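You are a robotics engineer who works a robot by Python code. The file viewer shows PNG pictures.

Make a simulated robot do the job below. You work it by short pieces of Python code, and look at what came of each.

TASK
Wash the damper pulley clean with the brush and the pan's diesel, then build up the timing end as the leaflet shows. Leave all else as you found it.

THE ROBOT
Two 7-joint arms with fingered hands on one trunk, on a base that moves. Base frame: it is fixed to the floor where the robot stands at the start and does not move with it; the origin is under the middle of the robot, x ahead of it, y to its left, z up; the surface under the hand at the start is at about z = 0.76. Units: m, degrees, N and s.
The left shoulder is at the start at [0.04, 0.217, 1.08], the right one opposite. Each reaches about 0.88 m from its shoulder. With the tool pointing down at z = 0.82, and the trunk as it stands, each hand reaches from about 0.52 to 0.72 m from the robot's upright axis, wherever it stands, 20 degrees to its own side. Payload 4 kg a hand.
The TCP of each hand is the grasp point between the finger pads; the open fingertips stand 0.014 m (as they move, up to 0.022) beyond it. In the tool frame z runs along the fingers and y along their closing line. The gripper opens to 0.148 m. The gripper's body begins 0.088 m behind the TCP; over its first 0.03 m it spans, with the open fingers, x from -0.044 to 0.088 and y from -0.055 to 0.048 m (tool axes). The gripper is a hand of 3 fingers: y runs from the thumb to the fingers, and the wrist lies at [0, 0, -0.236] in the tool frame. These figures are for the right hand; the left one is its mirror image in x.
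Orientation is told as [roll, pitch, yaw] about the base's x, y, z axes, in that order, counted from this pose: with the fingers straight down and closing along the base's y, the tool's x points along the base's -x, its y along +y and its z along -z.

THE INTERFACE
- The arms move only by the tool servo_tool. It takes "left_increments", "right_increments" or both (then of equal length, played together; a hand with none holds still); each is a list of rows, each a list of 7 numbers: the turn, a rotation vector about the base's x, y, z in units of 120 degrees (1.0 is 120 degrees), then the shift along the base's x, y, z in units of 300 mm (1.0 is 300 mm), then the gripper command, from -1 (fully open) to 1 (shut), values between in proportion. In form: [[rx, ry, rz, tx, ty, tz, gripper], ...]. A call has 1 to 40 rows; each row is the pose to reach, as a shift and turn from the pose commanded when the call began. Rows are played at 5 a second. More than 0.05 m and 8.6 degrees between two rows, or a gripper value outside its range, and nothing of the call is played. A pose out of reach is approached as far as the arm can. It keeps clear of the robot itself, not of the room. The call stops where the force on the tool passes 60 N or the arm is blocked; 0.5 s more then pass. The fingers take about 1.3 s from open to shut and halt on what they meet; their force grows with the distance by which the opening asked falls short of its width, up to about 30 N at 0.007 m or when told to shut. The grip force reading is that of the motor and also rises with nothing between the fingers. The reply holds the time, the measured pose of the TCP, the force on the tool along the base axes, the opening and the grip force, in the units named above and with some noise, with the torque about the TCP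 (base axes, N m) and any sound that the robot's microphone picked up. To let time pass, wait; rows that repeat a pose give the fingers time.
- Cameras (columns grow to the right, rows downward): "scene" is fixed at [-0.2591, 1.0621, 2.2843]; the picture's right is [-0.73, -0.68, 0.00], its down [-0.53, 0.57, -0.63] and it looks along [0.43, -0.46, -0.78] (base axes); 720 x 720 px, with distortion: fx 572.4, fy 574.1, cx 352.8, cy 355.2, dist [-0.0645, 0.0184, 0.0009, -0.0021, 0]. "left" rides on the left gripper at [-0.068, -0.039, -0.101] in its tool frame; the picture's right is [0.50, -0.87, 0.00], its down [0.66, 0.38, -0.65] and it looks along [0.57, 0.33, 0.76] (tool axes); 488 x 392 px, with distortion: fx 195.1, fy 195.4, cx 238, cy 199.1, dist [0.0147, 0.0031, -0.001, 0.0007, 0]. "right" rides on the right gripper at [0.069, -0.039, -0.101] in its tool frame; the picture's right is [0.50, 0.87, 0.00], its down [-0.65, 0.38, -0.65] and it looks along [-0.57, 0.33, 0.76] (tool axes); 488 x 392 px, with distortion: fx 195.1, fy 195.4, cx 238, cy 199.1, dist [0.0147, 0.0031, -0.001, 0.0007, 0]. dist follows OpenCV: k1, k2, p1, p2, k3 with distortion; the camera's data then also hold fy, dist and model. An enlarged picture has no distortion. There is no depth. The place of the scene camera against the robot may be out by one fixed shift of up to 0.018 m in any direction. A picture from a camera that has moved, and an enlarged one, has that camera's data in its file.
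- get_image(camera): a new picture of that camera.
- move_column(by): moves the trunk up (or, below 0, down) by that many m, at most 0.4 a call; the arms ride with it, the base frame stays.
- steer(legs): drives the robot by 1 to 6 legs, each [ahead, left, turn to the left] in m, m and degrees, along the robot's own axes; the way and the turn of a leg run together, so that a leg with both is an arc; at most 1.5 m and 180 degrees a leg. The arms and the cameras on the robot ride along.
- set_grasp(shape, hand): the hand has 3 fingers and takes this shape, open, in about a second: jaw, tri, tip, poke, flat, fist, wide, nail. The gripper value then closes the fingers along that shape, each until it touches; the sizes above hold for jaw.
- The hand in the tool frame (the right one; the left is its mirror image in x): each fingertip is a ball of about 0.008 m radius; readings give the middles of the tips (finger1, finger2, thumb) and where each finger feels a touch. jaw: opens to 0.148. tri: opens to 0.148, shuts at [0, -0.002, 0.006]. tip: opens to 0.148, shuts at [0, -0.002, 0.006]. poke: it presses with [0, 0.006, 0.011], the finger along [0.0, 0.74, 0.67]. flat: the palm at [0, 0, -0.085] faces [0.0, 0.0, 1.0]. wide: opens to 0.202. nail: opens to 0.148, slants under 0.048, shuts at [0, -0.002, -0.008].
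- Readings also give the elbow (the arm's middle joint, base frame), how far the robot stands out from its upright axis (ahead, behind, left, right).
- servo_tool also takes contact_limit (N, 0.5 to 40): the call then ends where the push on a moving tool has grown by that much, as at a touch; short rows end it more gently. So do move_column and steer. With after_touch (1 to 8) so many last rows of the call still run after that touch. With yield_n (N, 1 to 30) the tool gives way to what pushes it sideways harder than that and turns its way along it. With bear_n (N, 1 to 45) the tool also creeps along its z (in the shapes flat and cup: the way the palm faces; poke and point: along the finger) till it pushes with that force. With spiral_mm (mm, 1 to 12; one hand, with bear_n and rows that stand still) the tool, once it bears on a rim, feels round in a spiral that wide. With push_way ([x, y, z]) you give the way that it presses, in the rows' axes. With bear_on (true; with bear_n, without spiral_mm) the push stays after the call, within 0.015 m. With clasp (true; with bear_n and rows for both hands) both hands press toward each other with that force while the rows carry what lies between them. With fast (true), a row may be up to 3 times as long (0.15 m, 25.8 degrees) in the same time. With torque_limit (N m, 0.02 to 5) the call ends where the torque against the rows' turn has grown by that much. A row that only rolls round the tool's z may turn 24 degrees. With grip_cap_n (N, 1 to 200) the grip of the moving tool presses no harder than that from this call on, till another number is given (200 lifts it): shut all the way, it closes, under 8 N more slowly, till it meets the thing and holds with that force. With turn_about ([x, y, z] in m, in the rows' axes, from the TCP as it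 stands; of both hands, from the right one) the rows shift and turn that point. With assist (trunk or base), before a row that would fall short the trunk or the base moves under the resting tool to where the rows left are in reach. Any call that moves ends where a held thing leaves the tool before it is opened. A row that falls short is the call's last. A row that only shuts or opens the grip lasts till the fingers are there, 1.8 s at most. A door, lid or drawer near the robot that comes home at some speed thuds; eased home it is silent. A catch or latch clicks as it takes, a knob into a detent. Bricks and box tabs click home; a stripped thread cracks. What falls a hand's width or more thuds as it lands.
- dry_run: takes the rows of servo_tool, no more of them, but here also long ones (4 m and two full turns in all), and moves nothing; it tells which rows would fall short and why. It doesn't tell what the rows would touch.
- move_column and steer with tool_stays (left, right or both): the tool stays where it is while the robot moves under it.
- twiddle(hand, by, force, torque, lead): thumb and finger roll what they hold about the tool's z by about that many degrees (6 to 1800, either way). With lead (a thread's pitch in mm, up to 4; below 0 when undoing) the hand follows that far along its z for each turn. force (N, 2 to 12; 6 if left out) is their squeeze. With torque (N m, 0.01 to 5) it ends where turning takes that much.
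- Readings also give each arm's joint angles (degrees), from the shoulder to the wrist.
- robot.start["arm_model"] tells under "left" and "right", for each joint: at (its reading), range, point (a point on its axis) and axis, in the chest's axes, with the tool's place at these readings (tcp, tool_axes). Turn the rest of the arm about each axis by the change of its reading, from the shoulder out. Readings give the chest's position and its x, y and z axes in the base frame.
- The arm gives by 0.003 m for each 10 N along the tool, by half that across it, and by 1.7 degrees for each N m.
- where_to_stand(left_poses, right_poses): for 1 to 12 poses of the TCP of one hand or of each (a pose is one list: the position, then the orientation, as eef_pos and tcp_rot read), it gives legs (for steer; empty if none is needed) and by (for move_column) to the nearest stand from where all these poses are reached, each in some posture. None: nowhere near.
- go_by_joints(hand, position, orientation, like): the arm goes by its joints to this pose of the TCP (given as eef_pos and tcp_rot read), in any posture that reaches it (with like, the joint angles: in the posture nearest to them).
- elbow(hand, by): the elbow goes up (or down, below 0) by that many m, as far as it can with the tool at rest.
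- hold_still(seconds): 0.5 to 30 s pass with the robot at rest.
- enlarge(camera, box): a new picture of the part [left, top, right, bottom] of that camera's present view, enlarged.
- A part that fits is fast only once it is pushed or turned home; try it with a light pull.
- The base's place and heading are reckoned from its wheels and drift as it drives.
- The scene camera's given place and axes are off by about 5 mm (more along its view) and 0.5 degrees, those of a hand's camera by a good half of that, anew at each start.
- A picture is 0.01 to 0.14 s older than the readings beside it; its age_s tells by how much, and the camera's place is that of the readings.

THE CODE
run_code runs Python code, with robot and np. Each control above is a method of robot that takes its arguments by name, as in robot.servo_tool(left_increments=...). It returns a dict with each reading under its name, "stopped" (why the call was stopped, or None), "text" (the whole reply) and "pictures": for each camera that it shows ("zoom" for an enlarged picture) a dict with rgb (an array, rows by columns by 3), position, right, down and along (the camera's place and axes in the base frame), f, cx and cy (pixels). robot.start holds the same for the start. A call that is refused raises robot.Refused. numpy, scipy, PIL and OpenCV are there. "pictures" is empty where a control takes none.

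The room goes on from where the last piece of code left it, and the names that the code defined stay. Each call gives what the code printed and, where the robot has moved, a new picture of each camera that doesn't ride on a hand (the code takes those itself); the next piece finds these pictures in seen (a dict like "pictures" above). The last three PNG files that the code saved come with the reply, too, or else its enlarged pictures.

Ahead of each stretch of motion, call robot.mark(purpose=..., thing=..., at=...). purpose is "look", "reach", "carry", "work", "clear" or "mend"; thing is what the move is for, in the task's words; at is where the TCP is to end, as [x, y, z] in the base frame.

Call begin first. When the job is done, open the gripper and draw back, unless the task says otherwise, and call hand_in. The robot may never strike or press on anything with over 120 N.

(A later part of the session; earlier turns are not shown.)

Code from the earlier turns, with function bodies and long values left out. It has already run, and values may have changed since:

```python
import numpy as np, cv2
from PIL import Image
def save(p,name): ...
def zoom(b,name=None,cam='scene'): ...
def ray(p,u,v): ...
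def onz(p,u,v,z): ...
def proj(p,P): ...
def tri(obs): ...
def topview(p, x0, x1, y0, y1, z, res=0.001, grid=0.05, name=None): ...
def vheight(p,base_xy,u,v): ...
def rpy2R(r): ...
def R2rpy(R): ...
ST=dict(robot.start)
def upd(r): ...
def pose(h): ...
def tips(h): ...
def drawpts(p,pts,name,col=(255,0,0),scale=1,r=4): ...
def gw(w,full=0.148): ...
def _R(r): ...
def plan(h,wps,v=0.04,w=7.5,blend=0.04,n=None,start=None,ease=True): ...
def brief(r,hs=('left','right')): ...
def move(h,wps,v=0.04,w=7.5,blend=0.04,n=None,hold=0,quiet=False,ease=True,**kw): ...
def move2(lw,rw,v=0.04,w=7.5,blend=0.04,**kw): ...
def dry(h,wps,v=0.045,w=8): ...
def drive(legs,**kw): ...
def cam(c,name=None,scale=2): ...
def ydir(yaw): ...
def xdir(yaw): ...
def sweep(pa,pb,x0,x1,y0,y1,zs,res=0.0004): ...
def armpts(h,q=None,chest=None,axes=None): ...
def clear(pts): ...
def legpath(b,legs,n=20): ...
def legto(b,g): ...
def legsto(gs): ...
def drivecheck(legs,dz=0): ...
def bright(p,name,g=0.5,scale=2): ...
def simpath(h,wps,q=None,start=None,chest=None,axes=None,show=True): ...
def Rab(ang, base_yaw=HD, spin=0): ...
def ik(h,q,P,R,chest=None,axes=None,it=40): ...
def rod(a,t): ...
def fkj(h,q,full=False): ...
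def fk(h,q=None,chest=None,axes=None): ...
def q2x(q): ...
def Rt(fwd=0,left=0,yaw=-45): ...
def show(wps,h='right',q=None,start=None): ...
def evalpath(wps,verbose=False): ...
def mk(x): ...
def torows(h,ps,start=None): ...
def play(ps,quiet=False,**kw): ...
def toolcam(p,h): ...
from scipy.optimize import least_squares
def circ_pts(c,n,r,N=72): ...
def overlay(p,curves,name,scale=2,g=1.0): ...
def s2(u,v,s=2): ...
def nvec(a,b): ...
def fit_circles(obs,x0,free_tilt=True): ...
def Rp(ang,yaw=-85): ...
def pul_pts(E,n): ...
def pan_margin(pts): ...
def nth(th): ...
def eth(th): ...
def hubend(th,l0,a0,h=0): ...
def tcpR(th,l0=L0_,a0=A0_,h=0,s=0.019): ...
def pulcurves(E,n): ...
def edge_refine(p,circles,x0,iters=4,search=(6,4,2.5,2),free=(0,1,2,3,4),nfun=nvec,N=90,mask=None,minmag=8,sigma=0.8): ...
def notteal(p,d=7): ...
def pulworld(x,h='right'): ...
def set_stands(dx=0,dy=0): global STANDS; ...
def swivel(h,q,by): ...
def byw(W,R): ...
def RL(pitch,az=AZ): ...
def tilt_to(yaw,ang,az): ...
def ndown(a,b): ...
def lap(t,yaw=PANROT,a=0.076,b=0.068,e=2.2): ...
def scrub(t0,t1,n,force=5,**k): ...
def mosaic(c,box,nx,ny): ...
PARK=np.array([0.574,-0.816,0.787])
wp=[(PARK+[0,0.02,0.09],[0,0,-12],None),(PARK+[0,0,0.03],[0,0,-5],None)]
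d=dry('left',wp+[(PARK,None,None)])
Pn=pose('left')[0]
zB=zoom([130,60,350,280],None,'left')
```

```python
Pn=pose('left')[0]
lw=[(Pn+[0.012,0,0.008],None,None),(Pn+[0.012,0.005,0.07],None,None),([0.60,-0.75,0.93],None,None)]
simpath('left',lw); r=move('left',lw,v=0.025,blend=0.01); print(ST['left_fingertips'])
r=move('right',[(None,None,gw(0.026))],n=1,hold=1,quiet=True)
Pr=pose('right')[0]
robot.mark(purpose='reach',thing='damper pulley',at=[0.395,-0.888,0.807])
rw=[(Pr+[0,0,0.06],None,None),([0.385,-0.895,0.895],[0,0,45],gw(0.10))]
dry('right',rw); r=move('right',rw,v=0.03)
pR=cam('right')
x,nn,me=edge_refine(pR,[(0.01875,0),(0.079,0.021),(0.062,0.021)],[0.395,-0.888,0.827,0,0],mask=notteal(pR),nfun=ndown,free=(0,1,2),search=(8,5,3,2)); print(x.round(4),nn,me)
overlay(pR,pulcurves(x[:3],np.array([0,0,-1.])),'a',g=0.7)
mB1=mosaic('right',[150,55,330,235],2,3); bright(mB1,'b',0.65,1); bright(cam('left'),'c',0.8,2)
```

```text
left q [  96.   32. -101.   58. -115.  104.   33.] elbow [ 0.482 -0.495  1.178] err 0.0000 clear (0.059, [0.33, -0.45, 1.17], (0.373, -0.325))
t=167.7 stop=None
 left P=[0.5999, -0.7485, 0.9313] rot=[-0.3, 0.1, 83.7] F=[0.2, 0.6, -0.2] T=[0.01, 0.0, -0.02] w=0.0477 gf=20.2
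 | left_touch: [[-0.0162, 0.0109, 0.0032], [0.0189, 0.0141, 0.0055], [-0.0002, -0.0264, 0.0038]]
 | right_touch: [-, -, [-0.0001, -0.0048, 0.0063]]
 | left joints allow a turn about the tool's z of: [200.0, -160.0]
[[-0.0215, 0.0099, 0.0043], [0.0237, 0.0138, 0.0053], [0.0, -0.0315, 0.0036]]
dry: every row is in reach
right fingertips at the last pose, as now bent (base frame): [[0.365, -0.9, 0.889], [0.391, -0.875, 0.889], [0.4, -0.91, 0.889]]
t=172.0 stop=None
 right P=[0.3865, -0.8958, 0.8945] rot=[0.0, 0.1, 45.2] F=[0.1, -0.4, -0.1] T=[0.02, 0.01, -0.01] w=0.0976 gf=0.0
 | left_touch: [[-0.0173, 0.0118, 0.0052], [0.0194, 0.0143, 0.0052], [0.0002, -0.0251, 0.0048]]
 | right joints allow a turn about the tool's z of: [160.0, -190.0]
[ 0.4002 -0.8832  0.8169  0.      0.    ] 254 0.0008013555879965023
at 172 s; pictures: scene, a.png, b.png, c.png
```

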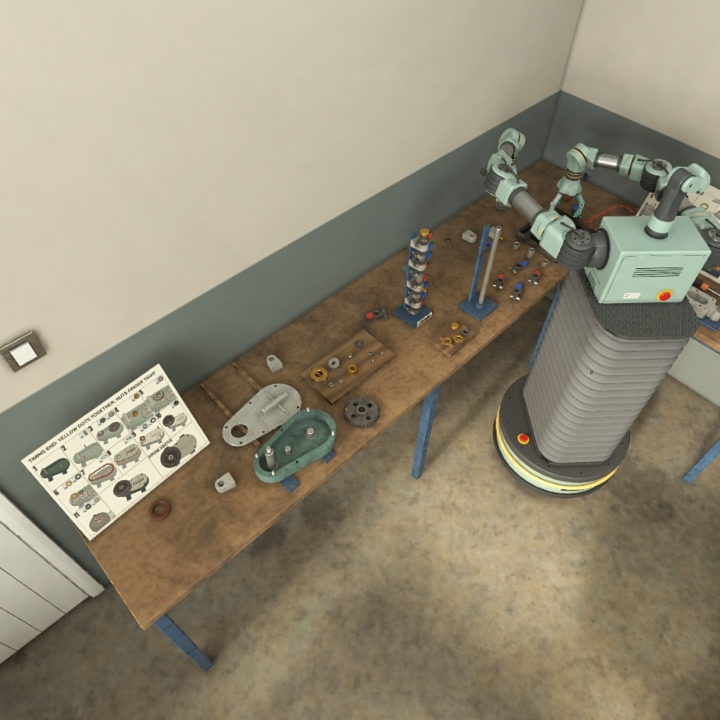

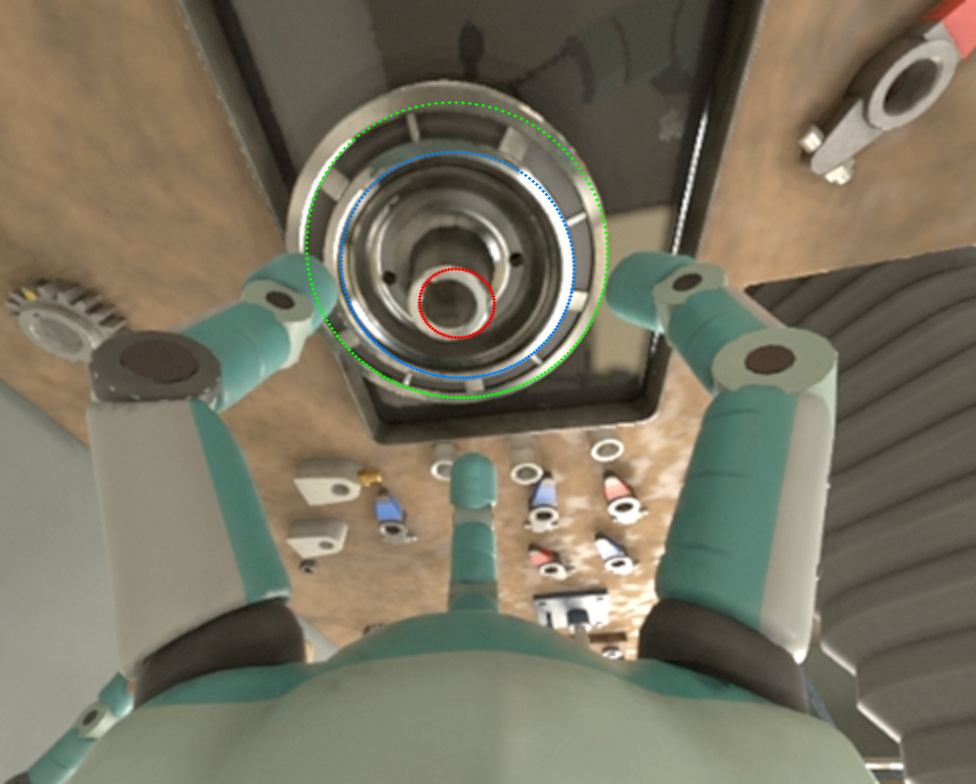

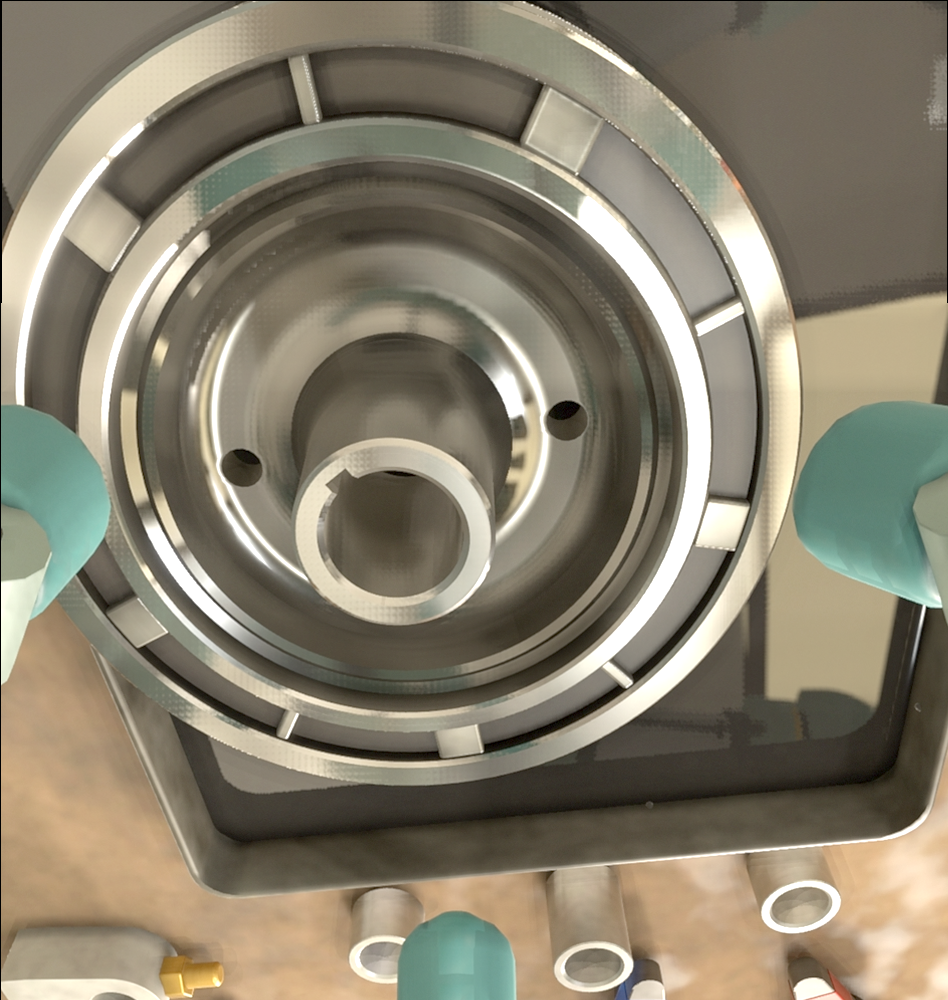

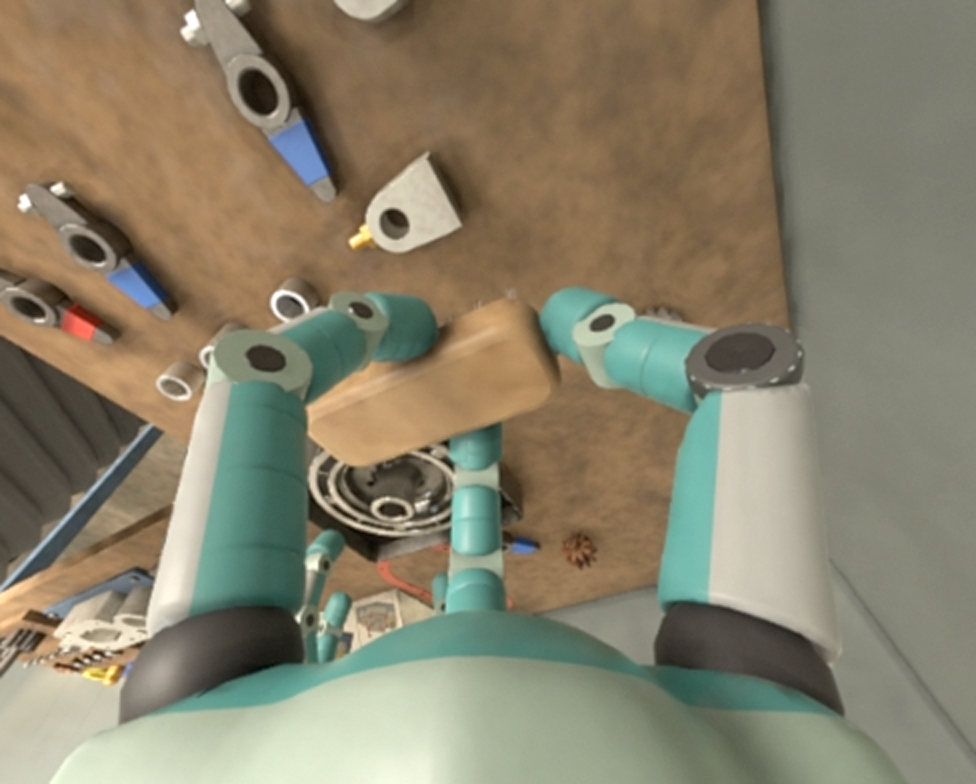

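```python
obs=[(mB1,u,v,0.01875,0) for u,v in [(295,530),(495,535),(395,438),(395,625)]]+[(mB1,u,v,0.079,0.021) for u,v in [(802,410),(410,783),(130,677),(680,115),(70,113)]]
def fitflat(obs,x0):
    rs=[(ray(p,u,v),r,o) for p,u,v,r,o in obs]
    def res(x): return np.array([np.linalg.norm((O+d*(x[2]-o-O[2])/d[2])[:2]-x[:2])-r for (O,d),r,o in rs])
    s=least_squares(res,np.array(x0,float)); return s.x,res(s.x)
x,e=fitflat(obs,[0.4,-0.885,0.827]); print(x.round(4),e.round(4))
x,nn,me=edge_refine(mB1,[(0.01875,0),(0.079,0.021),(0.062,0.021)],list(x)+[0,0],mask=notteal(mB1),nfun=ndown,free=(0,1,2),search=(8,5,3,2)); print(x.round(4),nn,me)
overlay(mB1,pulcurves(x[:3],np.array([0,0,-1.])),'a',scale=1,g=0.7); HUBX=x.copy()
topview(pR,0.24,0.52,-1.04,-0.72,0.793,0.0004,0.02,'b');
```

```text
[ 0.4018 -0.8895  0.8283] [-0.0008  0.0001 -0.0002  0.0003 -0.0002 -0.0001 -0.0002 -0.0004  0.0009]
[ 0.4022 -0.8896  0.8288  0.      0.    ] 237 0.0001580260489830003
at 172 s; pictures: a.png, b.png
```

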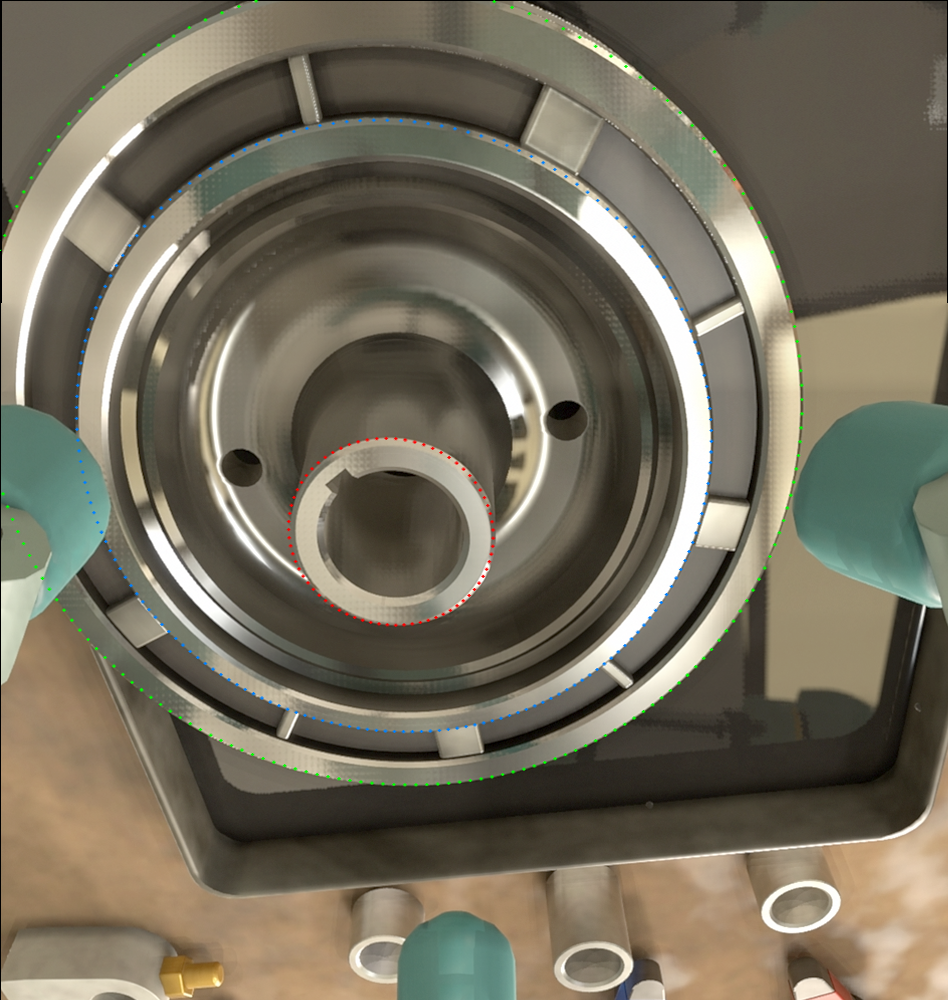

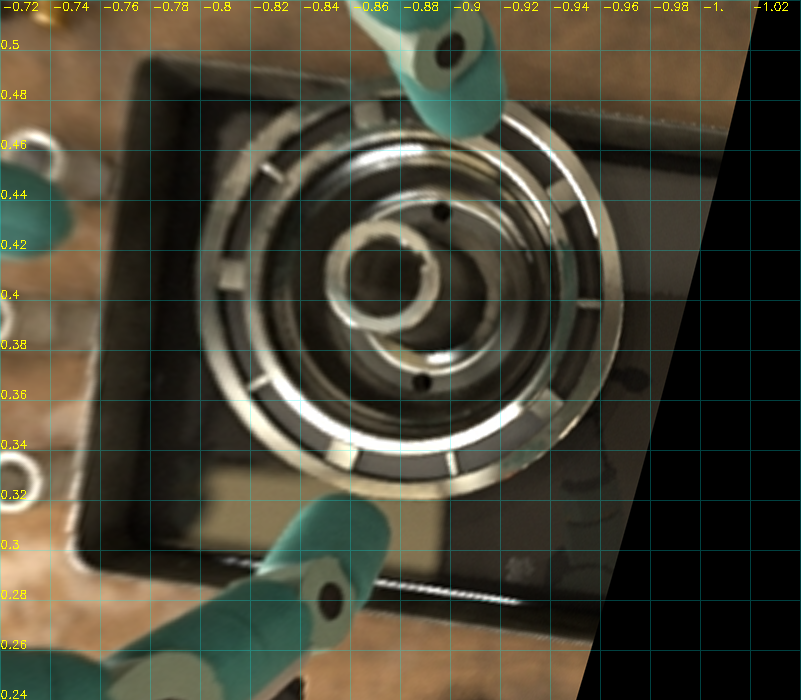

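```python
PC=np.array([0.379,-0.887,0.763]); PANROT=-7.5
H=np.array([0.4015,-0.8897,0])
r=move('right',[(H+[0,0,0.85],None,gw(0.048)),(H+[0,0,0.828],None,gw(0.045))],v=0.025,quiet=True)
e=H[:2]-pose('right')[0][:2]; print(e)
r=move('right',[(H+[0,0,0.810],None,None)],v=0.008,contact_limit=4)
r=move('right',[(None,None,1.0)],n=1,hold=2,grip_cap_n=200); print(ST['right_fingertips'])
if 0.025<r['right_gripper_width']<0.04:
    Pr=pose('right')[0]; D=np.array([-0.008,0.041,0])
    robot.mark(purpose='carry',thing='damper pulley',at=(Pr+D).round(3).tolist())
    r=move('right',[(Pr+[-0.003,0,0.012],None,None),(Pr+D+[0,0,0.012],None,None),(Pr+D+[0,0,-0.001],None,None)],v=0.008,blend=0.006,hold=2)
    pR=cam('right','a')
```

```text
[ 0.0013 -0.0015]
t=175.5 stop=None
 right P=[0.4021, -0.8908, 0.8076] rot=[0.0, 0.0, 45.3] F=[-0.5, 0.1, 0.6] T=[0.07, -0.01, 0.0] w=0.0452 gf=0.0
 | left_touch: [[-0.0156, 0.0116, 0.0047], [0.0191, 0.0138, 0.0051], [0.0005, -0.026, 0.0047]]
 | right_touch: [-, [-0.0443, 0.0251, -0.0017], -]
 | right joints allow a turn about the tool's z of: [160.0, -190.0]
t=177.5 stop=None
 right P=[0.402, -0.89, 0.8078] rot=[-0.1, 0.1, 45.4] F=[2.2, -1.1, -1.9] T=[-0.05, 0.02, 0.0] w=0.0326 gf=29.8
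 | left_mean force: [-0.13, 0.08, -0.59]
 | left_touch: [[-0.0161, 0.0122, 0.0056], [0.0195, 0.0135, 0.0048], [-0.0002, -0.0265, 0.0049]]
 | right_mean force: [0.56, -0.41, -0.14]
 | right_touch: [[0.0178, 0.0111, 0.0061], [-0.0146, 0.0092, 0.0046], [-0.0003, -0.0181, 0.0054]]
 | right joints allow a turn about the tool's z of: [160.0, -190.0]
[[0.0221, 0.0136, 0.0049], [-0.0203, 0.0107, 0.0056], [0.0002, -0.022, 0.0062]]
t=180.6 stop=None
 right P=[0.3948, -0.85, 0.8079] rot=[0.0, 0.2, 45.3] F=[1.1, 0.7, -19.4] T=[-0.03, 0.05, 0.01] w=0.0320 gf=30.6
 | left_mean force: [0.02, 0.09, -0.42]
 | left_touch: [[-0.0158, 0.0128, 0.0046], [0.0199, 0.0138, 0.0053], [0.0, -0.0259, 0.0059]]
 | right_mean force: [0.75, 0.46, -19.44]
 | right_touch: [[0.0186, 0.0113, 0.0057], [-0.0148, 0.0109, 0.0043], [-0.0008, -0.0173, 0.0054]]
 | right joints allow a turn about the tool's z of: [150.0, -200.0]
at 181 s; pictures: scene, a.png
```

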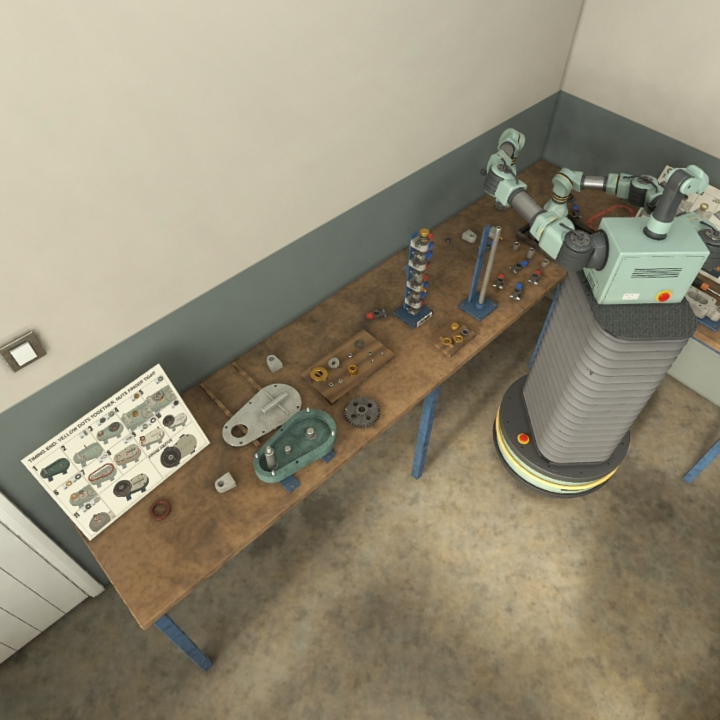

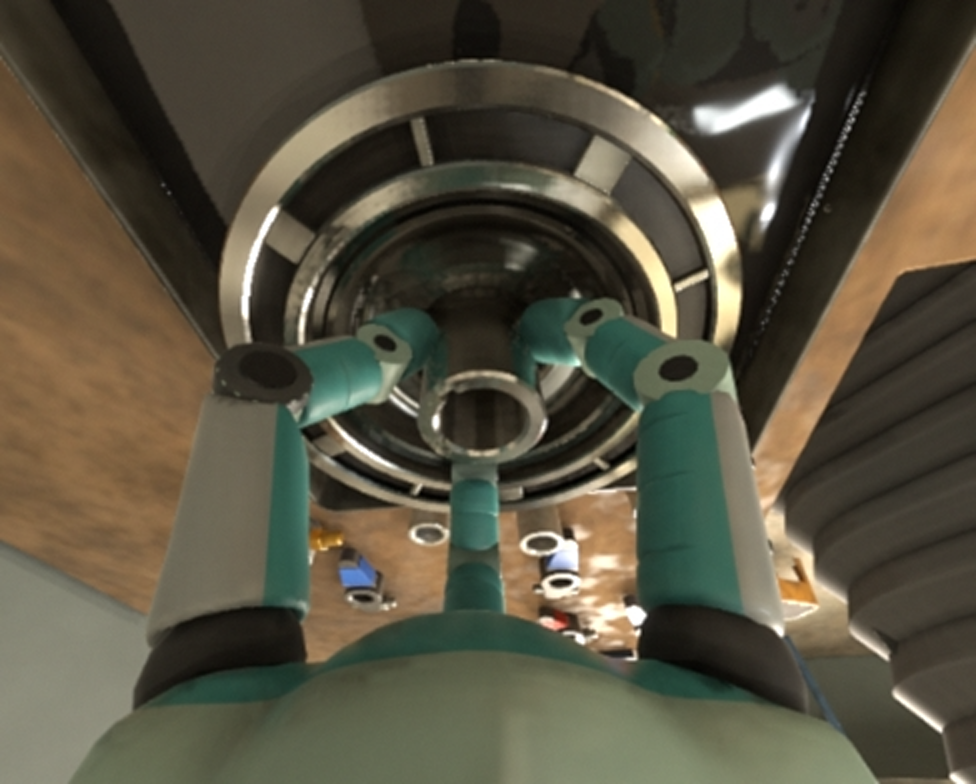

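```python
Pr=pose('right')[0]
r=move('right',[(Pr+[0,0,-0.006],None,None)],n=2,hold=1)
r=move('right',[(None,None,gw(0.045))],n=1,hold=1,quiet=True)
Pr=pose('right')[0]
robot.mark(purpose='clear',thing='damper pulley',at=[0.14,-0.98,1.0])
r=move('right',[(Pr+[0,0,0.085],None,None)],v=0.03)
pR=cam('right')
x,nn,me=edge_refine(pR,[(0.01875,0),(0.079,0.021),(0.062,0.021)],[0.394,-0.85,0.828,0,0],mask=notteal(pR),nfun=ndown,free=(0,1,2),search=(3,2.5,2,2)); print(x.round(4),nn,me)
PCEN=np.array([x[0]-0.0005,x[1]-0.0005,0])
r=move('right',[([0.28,-0.92,0.97],[0,0,25],-0.2),([0.14,-0.98,1.0],tilt_to(0,18,28),-1)],v=0.035)
OBS0=zoom([185,115,295,215],None,'right'); bright(OBS0,'a',0.7,2); cam('right','b')
```

```text
t=181.8 stop=None
 right P=[0.3947, -0.8499, 0.8082] rot=[0.0, 0.2, 45.3] F=[2.1, 0.5, -5.8] T=[-0.04, 0.04, 0.02] w=0.0321 gf=30.0
 | left_touch: [[-0.0156, 0.013, 0.0042], [0.0203, 0.0139, 0.0054], [-0.0003, -0.0258, 0.005]]
 | right_touch: [[0.0189, 0.0109, 0.0057], [-0.0143, 0.0103, 0.0051], [0.0, -0.0171, 0.0051]]
 | right joints allow a turn about the tool's z of: [150.0, -200.0]
t=187.3 stop=None
 right P=[0.3936, -0.8516, 0.8843] rot=[0.3, -0.1, 45.2] F=[-0.1, -0.2, 0.2] T=[-0.01, -0.01, 0.03] w=0.0455 gf=0.0
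 | left_touch: [[-0.0159, 0.0115, 0.0055], [0.0205, 0.0136, 0.005], [0.0006, -0.0251, 0.0047]]
 | right joints allow a turn about the tool's z of: [150.0, -200.0]
[ 0.3939 -0.8504  0.8299  0.      0.    ] 234 0.00027152217912584237
t=191.1 stop=None
 right P=[0.1403, -0.9807, 1.0012] rot=[8.3, -15.8, -1.3] F=[0.5, -0.4, 0.6] T=[-0.02, -0.02, -0.01] w=0.1470 gf=0.0
 | left_touch: [[-0.0157, 0.0114, 0.0051], [0.02, 0.0139, 0.0046], [-0.0003, -0.0255, 0.0048]]
 | right joints allow a turn about the tool's z of: [100.0, -250.0]
at 191 s; pictures: scene, a.png, b.png
```

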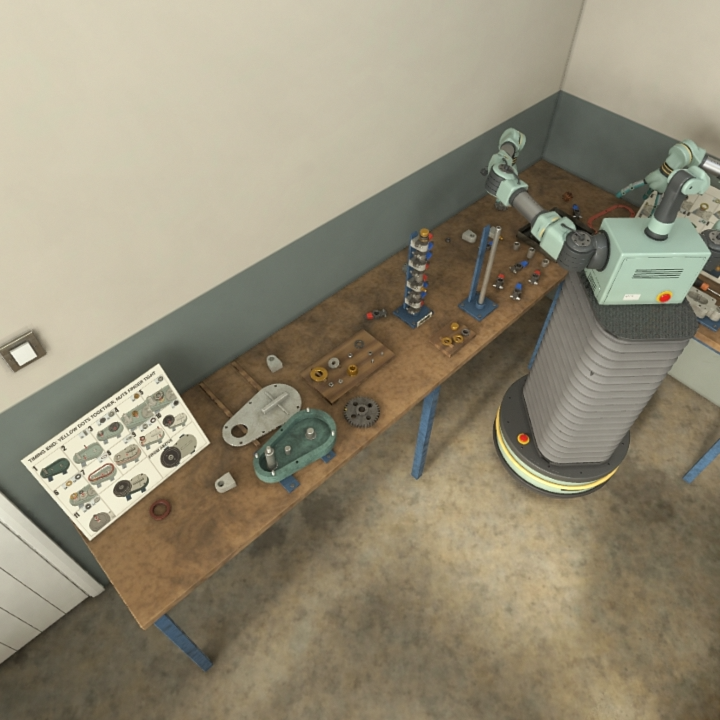

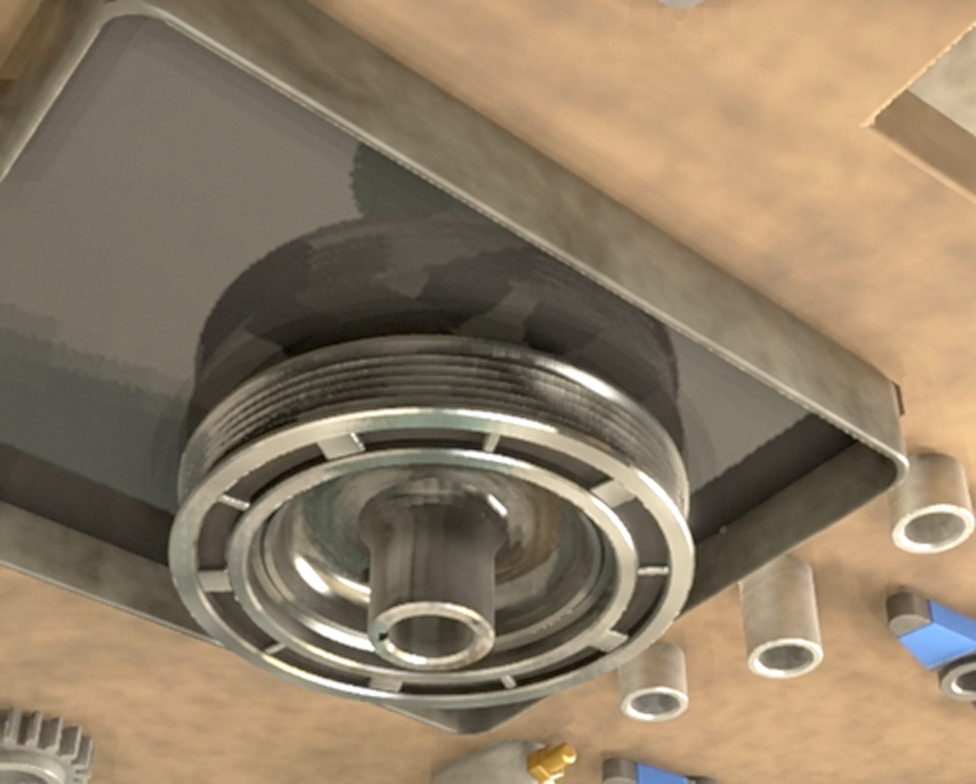

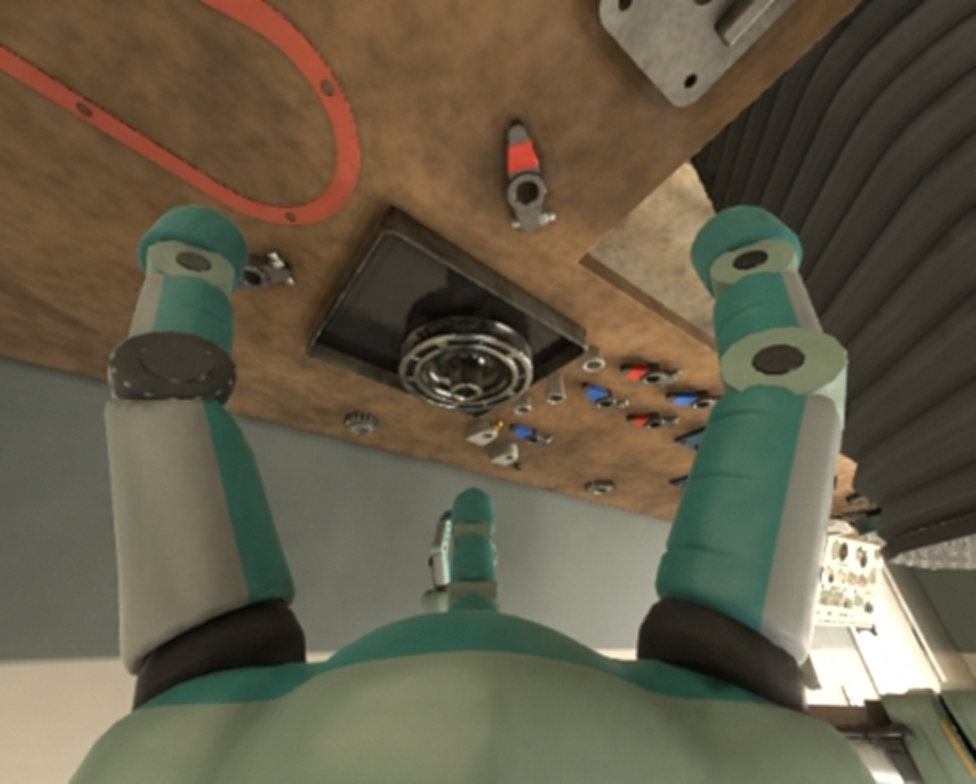

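```python
DIP=PC+(-0.026)*xdir(PANROT)+(-0.077)*ydir(PANROT); DIP[2]=0.791; DY=PANROT+90
wp=[([0.47,-0.87,0.90],[0,0,DY],None),(DIP+[0.01,0.005,0.085],None,None),(DIP+[0,0,0.05],None,None)]
simpath('left',wp+[(DIP,None,None)]); dry('left',wp+[(DIP,None,None)])
robot.mark(purpose='work',thing='brush',at=DIP.round(3).tolist())
r=move('left',wp,v=0.035)
z=zoom([140,90,280,220],None,'right'); P,R=pose('left')
box=np.array([[x_,y_,z_] for x_ in(-0.016,0.02) for y_ in np.linspace(-0.026,0.068,12) for z_ in (0.027,)])
rim=np.array([PC+a*xdir(PANROT)+b*ydir(PANROT)+[0,0,0.03] for a,b in [(s,t) for s in (-0.104,0.104) for t in np.linspace(-0.1255,0.1255,40)]+[(s,t) for t in (-0.1255,0.1255) for s in np.linspace(-0.104,0.104,40)]])
overlay(z,[P+box@R.T,rim],'a',g=0.7); pL=cam('left'); overlay(pL,[P+box@R.T,rim]+pulcurves(PCEN+[0,0,0.829],np.array([0,0,-1.])),'b',g=0.7)
```

```text
left q [  81.   -7.  -98.   39. -119.   94.   57.] elbow [ 0.326 -0.686  1.081] err 0.0001 clear (0.063, [0.33, -0.45, 1.16], (0.373, -0.325))
dry: every row is in reach
left fingertips at the last pose, as now bent (base frame): [[0.334, -0.936, 0.785], [0.326, -0.981, 0.785], [0.375, -0.963, 0.786]]
t=195.1 stop=None
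 left P=[0.3431, -0.9587, 0.8393] rot=[0.1, -0.1, 82.3] F=[0.2, -0.1, -1.0] T=[0.0, 0.0, 0.01] w=0.0475 gf=20.5
 | left_touch: [[-0.0168, 0.012, 0.005], [0.0202, 0.0133, 0.0048], [0.0, -0.0254, 0.0039]]
 | left joints allow a turn about the tool's z of: [230.0, -120.0]
at 195 s; pictures: scene, a.png, b.png
```

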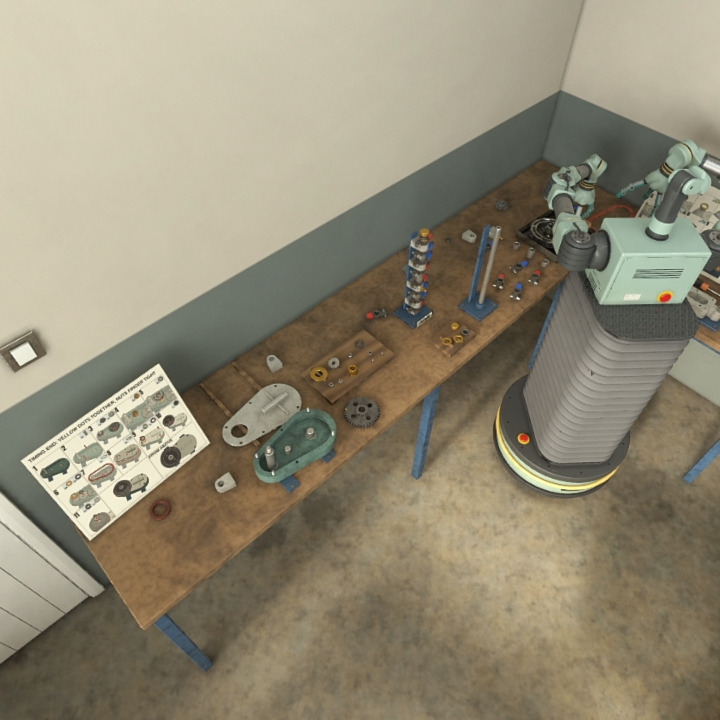

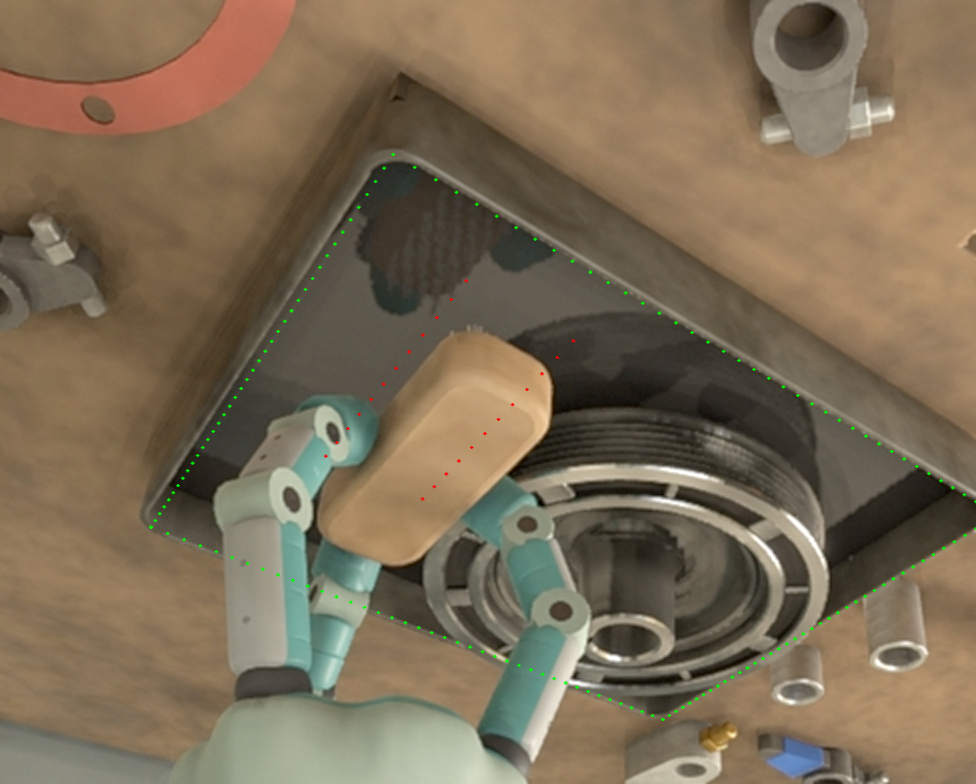

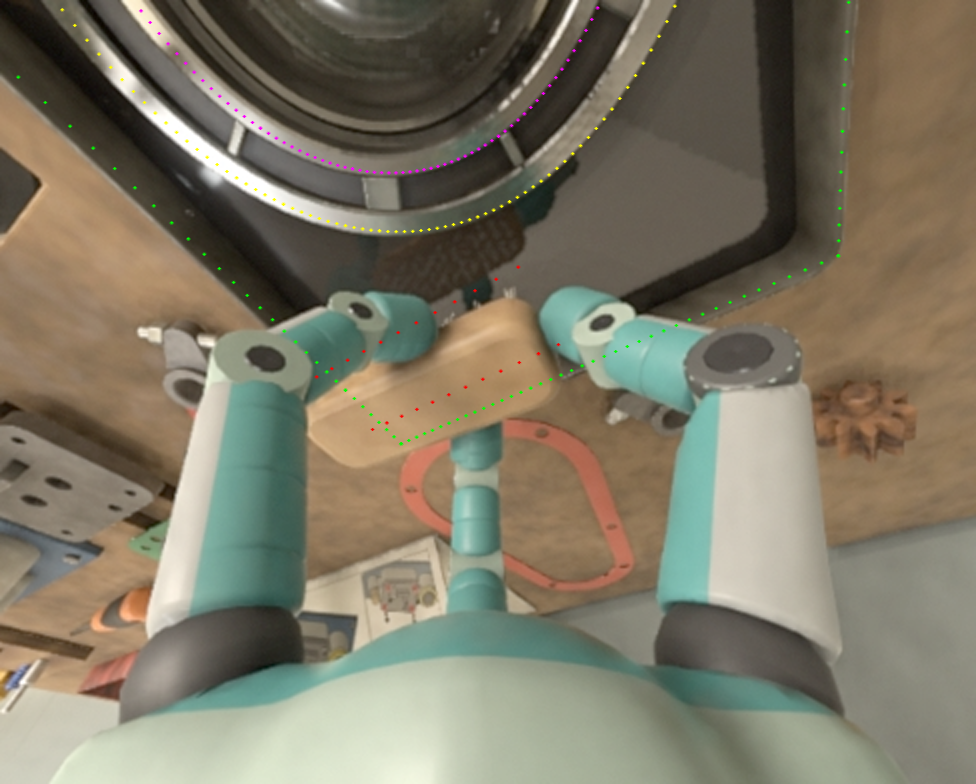

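```python
def dip():
    move('left',[(DIP+[0,0,0.014],[0,0,DY],None)],v=0.025,quiet=True)
    return move('left',[(DIP+[0,0,-0.006],None,None)],v=0.004,contact_limit=2.5)
def bpose(phi,s=0,r_=0.063,z=0.838):
    yaw=phi+180; return PCEN+r_*xdir(phi)+(s-0.021)*ydir(yaw)+0.002*xdir(yaw)+[0,0,z],rpy2R([0,0,yaw])
def scrub(p0,p1,n,force=4,A=0.018,r_=0.063):
    z=pose('left')[0][2]; ps=[]
    for i in range(1,n+1):
        P,R=bpose(p0+(p1-p0)*i/n,A*np.sin(i*np.pi/2) if i<n else 0,r_,z); ps.append((P,R,1.0))
    return play({'left':ps},bear_n=force)
r=dip()
Pn=pose('left')[0]; P,R=bpose(-97.5)
r=move('left',[(Pn+[0,0,0.06],None,None),(P+[0,0,0.014],R,None),(P+[0,0,0.005],None,None)],v=0.025,blend=0.012,quiet=True)
robot.mark(purpose='work',thing='damper pulley',at=P.round(3).tolist())
r=move('left',[(P+[0,0,-0.008],None,None)],v=0.004,contact_limit=2.5)
if r['stopped']:
    r=scrub(-97.5,-65,12)
    print(ST['left_fingertips'])
    z=zoom([185,115,295,215],None,'right'); overlay(z,pulcurves(PCEN+[0,0,0.829],np.array([0,0,-1.])),'a',g=0.7); bright(cam('left'),'b',0.7,2)
```

```text
t=198.2 stop=stopped in row 7 (left hand): the force on the tool changed by as much as was asked; the commanded pose now lies on the row's line, as far along as the tool got
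 left P=[0.3425, -0.9628, 0.7923] rot=[0.2, -0.1, 82.3] F=[0.5, 0.1, 1.6] T=[0.0, 0.06, 0.02] w=0.0469 gf=19.6
 | left_touch: [[-0.0163, 0.0128, 0.0051], [0.0186, 0.0139, 0.0051], [0.0003, -0.0246, 0.0032]]
 | left joints allow a turn about the tool's z of: [230.0, -120.0]
 | stopped in row 7 (left hand): the force on the tool changed by as much as was asked; the commanded pose now lies on the row's line, as far along as the tool got
t=201.8 stop=stopped in row 4 (left hand): the force on the tool changed by as much as was asked; the commanded pose now lies on the row's line, as far along as the tool got
 left P=[0.4052, -0.9123, 0.8387] rot=[0.0, -0.2, 82.8] F=[0.7, 0.4, -0.3] T=[-0.01, 0.02, -0.01] w=0.0469 gf=20.4
 | left_touch: [[-0.0159, 0.0116, 0.0054], [0.0201, 0.0131, 0.0045], [0.0003, -0.026, 0.0043]]
 | left joints allow a turn about the tool's z of: [230.0, -120.0]
 | stopped in row 4 (left hand): the force on the tool changed by as much as was asked; the commanded pose now lies on the row's line, as far along as the tool got
t=204.8 stop=None
 left P=[0.4408, -0.8959, 0.8388] rot=[-0.3, 0.1, 115.0] F=[1.7, 0.2, 5.1] T=[-0.03, 0.05, 0.02] w=0.0470 gf=20.2
 | left_touch: [[-0.0156, 0.0119, 0.0047], [0.0198, 0.0141, 0.0049], [-0.0008, -0.0267, 0.0037]]
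 | left joints allow a turn about the tool's z of: [260.0, -90.0]
[[-0.0201, 0.0126, 0.0044], [0.0237, 0.0138, 0.0053], [-0.0003, -0.0311, 0.0037]]
at 205 s; pictures: scene, a.png, b.png
```

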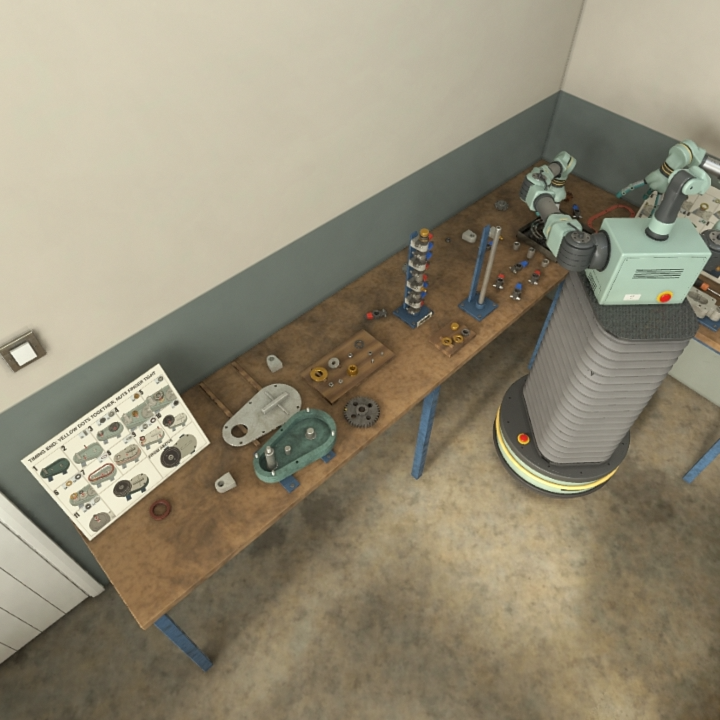

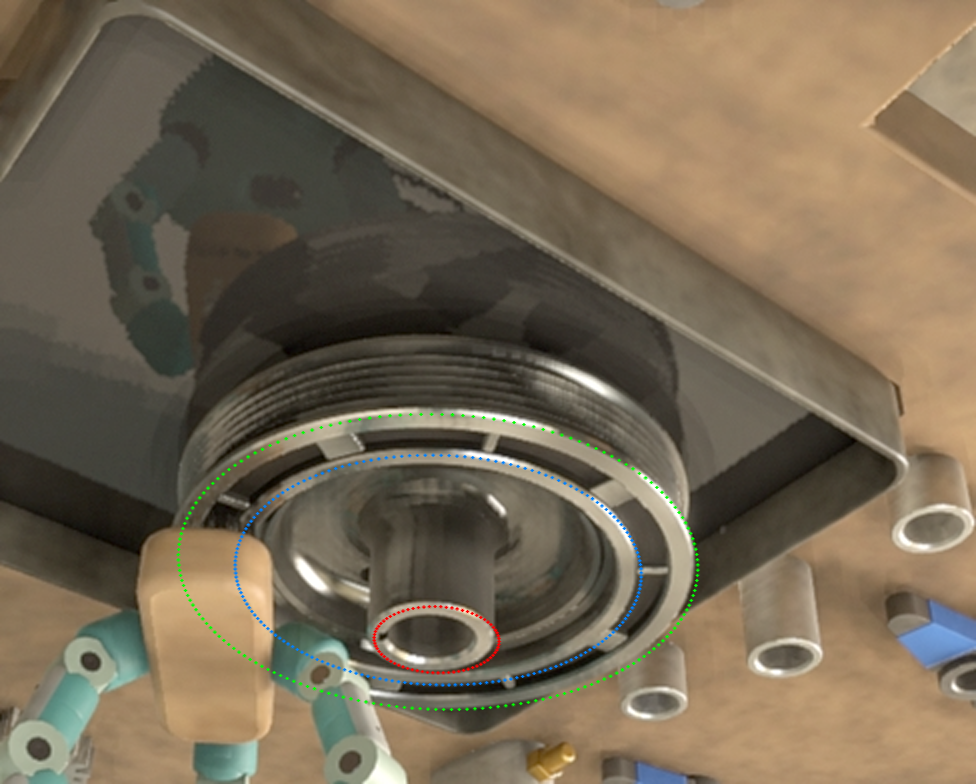

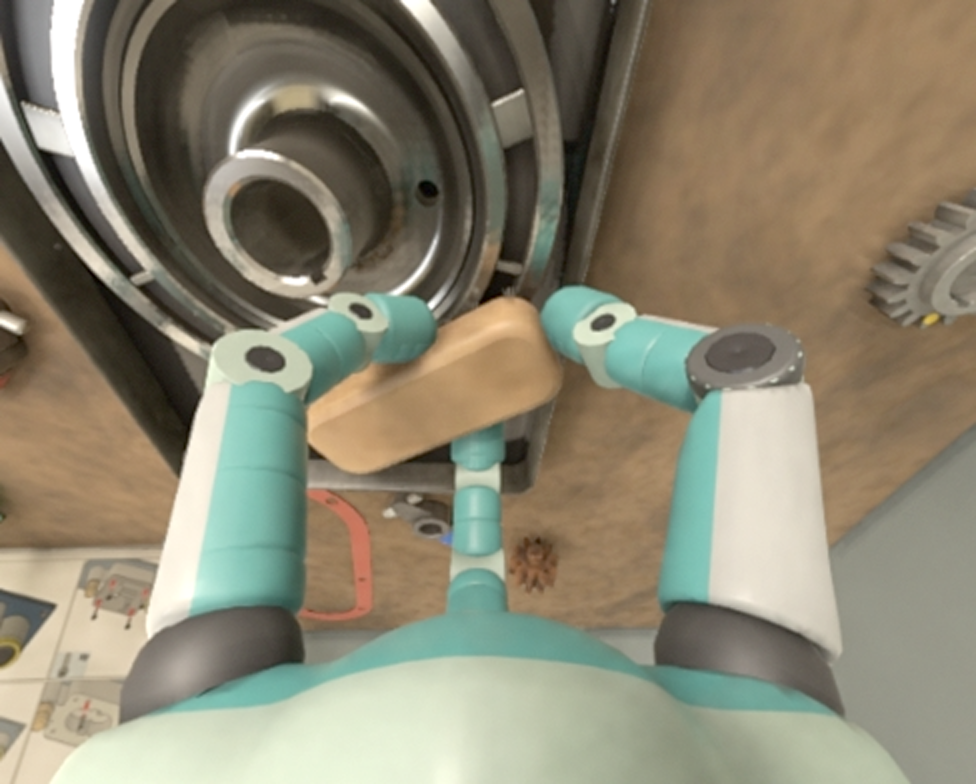

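```python
print(pose('left'),pose('right'))
z=zoom([185,115,295,215],'obs1',cam='right')
```

```text
(array([ 0.4408, -0.8959,  0.8388]), array([[ 4.22617618e-01, -9.06291502e-01,  5.48299232e-03],
       [-9.06306407e-01, -4.22620751e-01,  6.31030927e-04],
       [ 1.74532837e-03, -5.23595586e-03, -9.99984769e-01]])) (array([ 0.1401, -0.9807,  1.0022]), array([[-0.96197033, -0.01732133,  0.27260422],
       [ 0.02183016,  0.9899201 ,  0.13993438],
       [-0.27228025,  0.14056372, -0.95189564]]))
at 205 s; pictures: obs1.png
```

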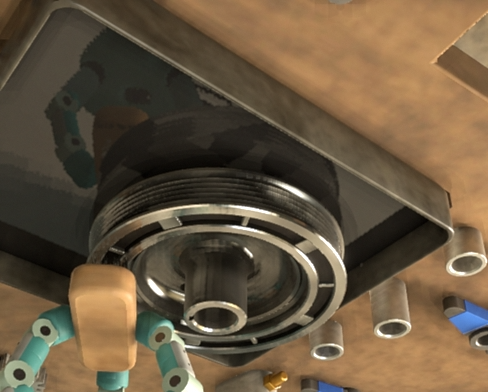

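```python
a=np.asarray(OBS0['rgb']); b=np.asarray(z['rgb'])
im=np.hstack([a,b]); im=cv2.resize(im,None,fx=1.8,fy=1.8,interpolation=cv2.INTER_CUBIC)
Image.fromarray(im).save('cmp.png')
s=cam('scene','sc',1.5)
l=cam('left','lf',2)
print(ST['text'])
```

```text
t: 204.8
left_eef_pos: [0.4408, -0.8959, 0.8388]
left_tcp_rot: [-0.3, 0.1, 115.0]
left_ft_force: [1.7, 0.2, 5.1]
left_ft_torque: [-0.03, 0.05, 0.02]
left_gripper_width: 0.047
left_gripper_force: 20.2
left_shape: jaw
left_fingertips: [[-0.0201, 0.0126, 0.0044], [0.0237, 0.0138, 0.0053], [-0.0003, -0.0311, 0.0037]]
left_touch: [[-0.0156, 0.0119, 0.0047], [0.0198, 0.0141, 0.0049], [-0.0008, -0.0267, 0.0037]]
left_joint angles: [86.4, 9.6, -97.1, 54.5, -118.7, 97.8, 85.6]
left_elbow: [0.4062, -0.6145, 1.1169]
right_eef_pos: [0.1401, -0.9807, 1.0022]
right_tcp_rot: [8.4, -15.8, -1.3]
right_ft_force: [-1.2, -0.3, 0.2]
right_ft_torque: [-0.01, -0.01, 0.01]
right_gripper_width: 0.147
right_gripper_force: 0.1
right_shape: jaw
right_fingertips: [[0.071, 0.0407, 0.0064], [-0.0714, 0.0412, 0.0061], [-0.0003, -0.0819, 0.0064]]
right_joint angles: [97.6, 52.2, -84.1, 111.3, -107.7, 98.3, 74.6]
right_elbow: [-0.2006, -1.0466, 1.1806]
left joints allow a turn about the tool's z of: [260.0, -90.0]
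trunk travel left (down, up): [-0.314, 0.192]
robot x, y, heading: [-0.0504, -0.5051, -45.3]
stands out: [0.677, 0.276, 0.32, 0.557]
chest position: [-0.0487, -0.5088, 1.1427]
chest axes: [[0.7012, -0.713, -0.0045], [0.713, 0.7012, 0.0013], [0.0022, -0.0041, 1.0]]
at 205 s; pictures: cmp.png, sc.png, lf.png
```

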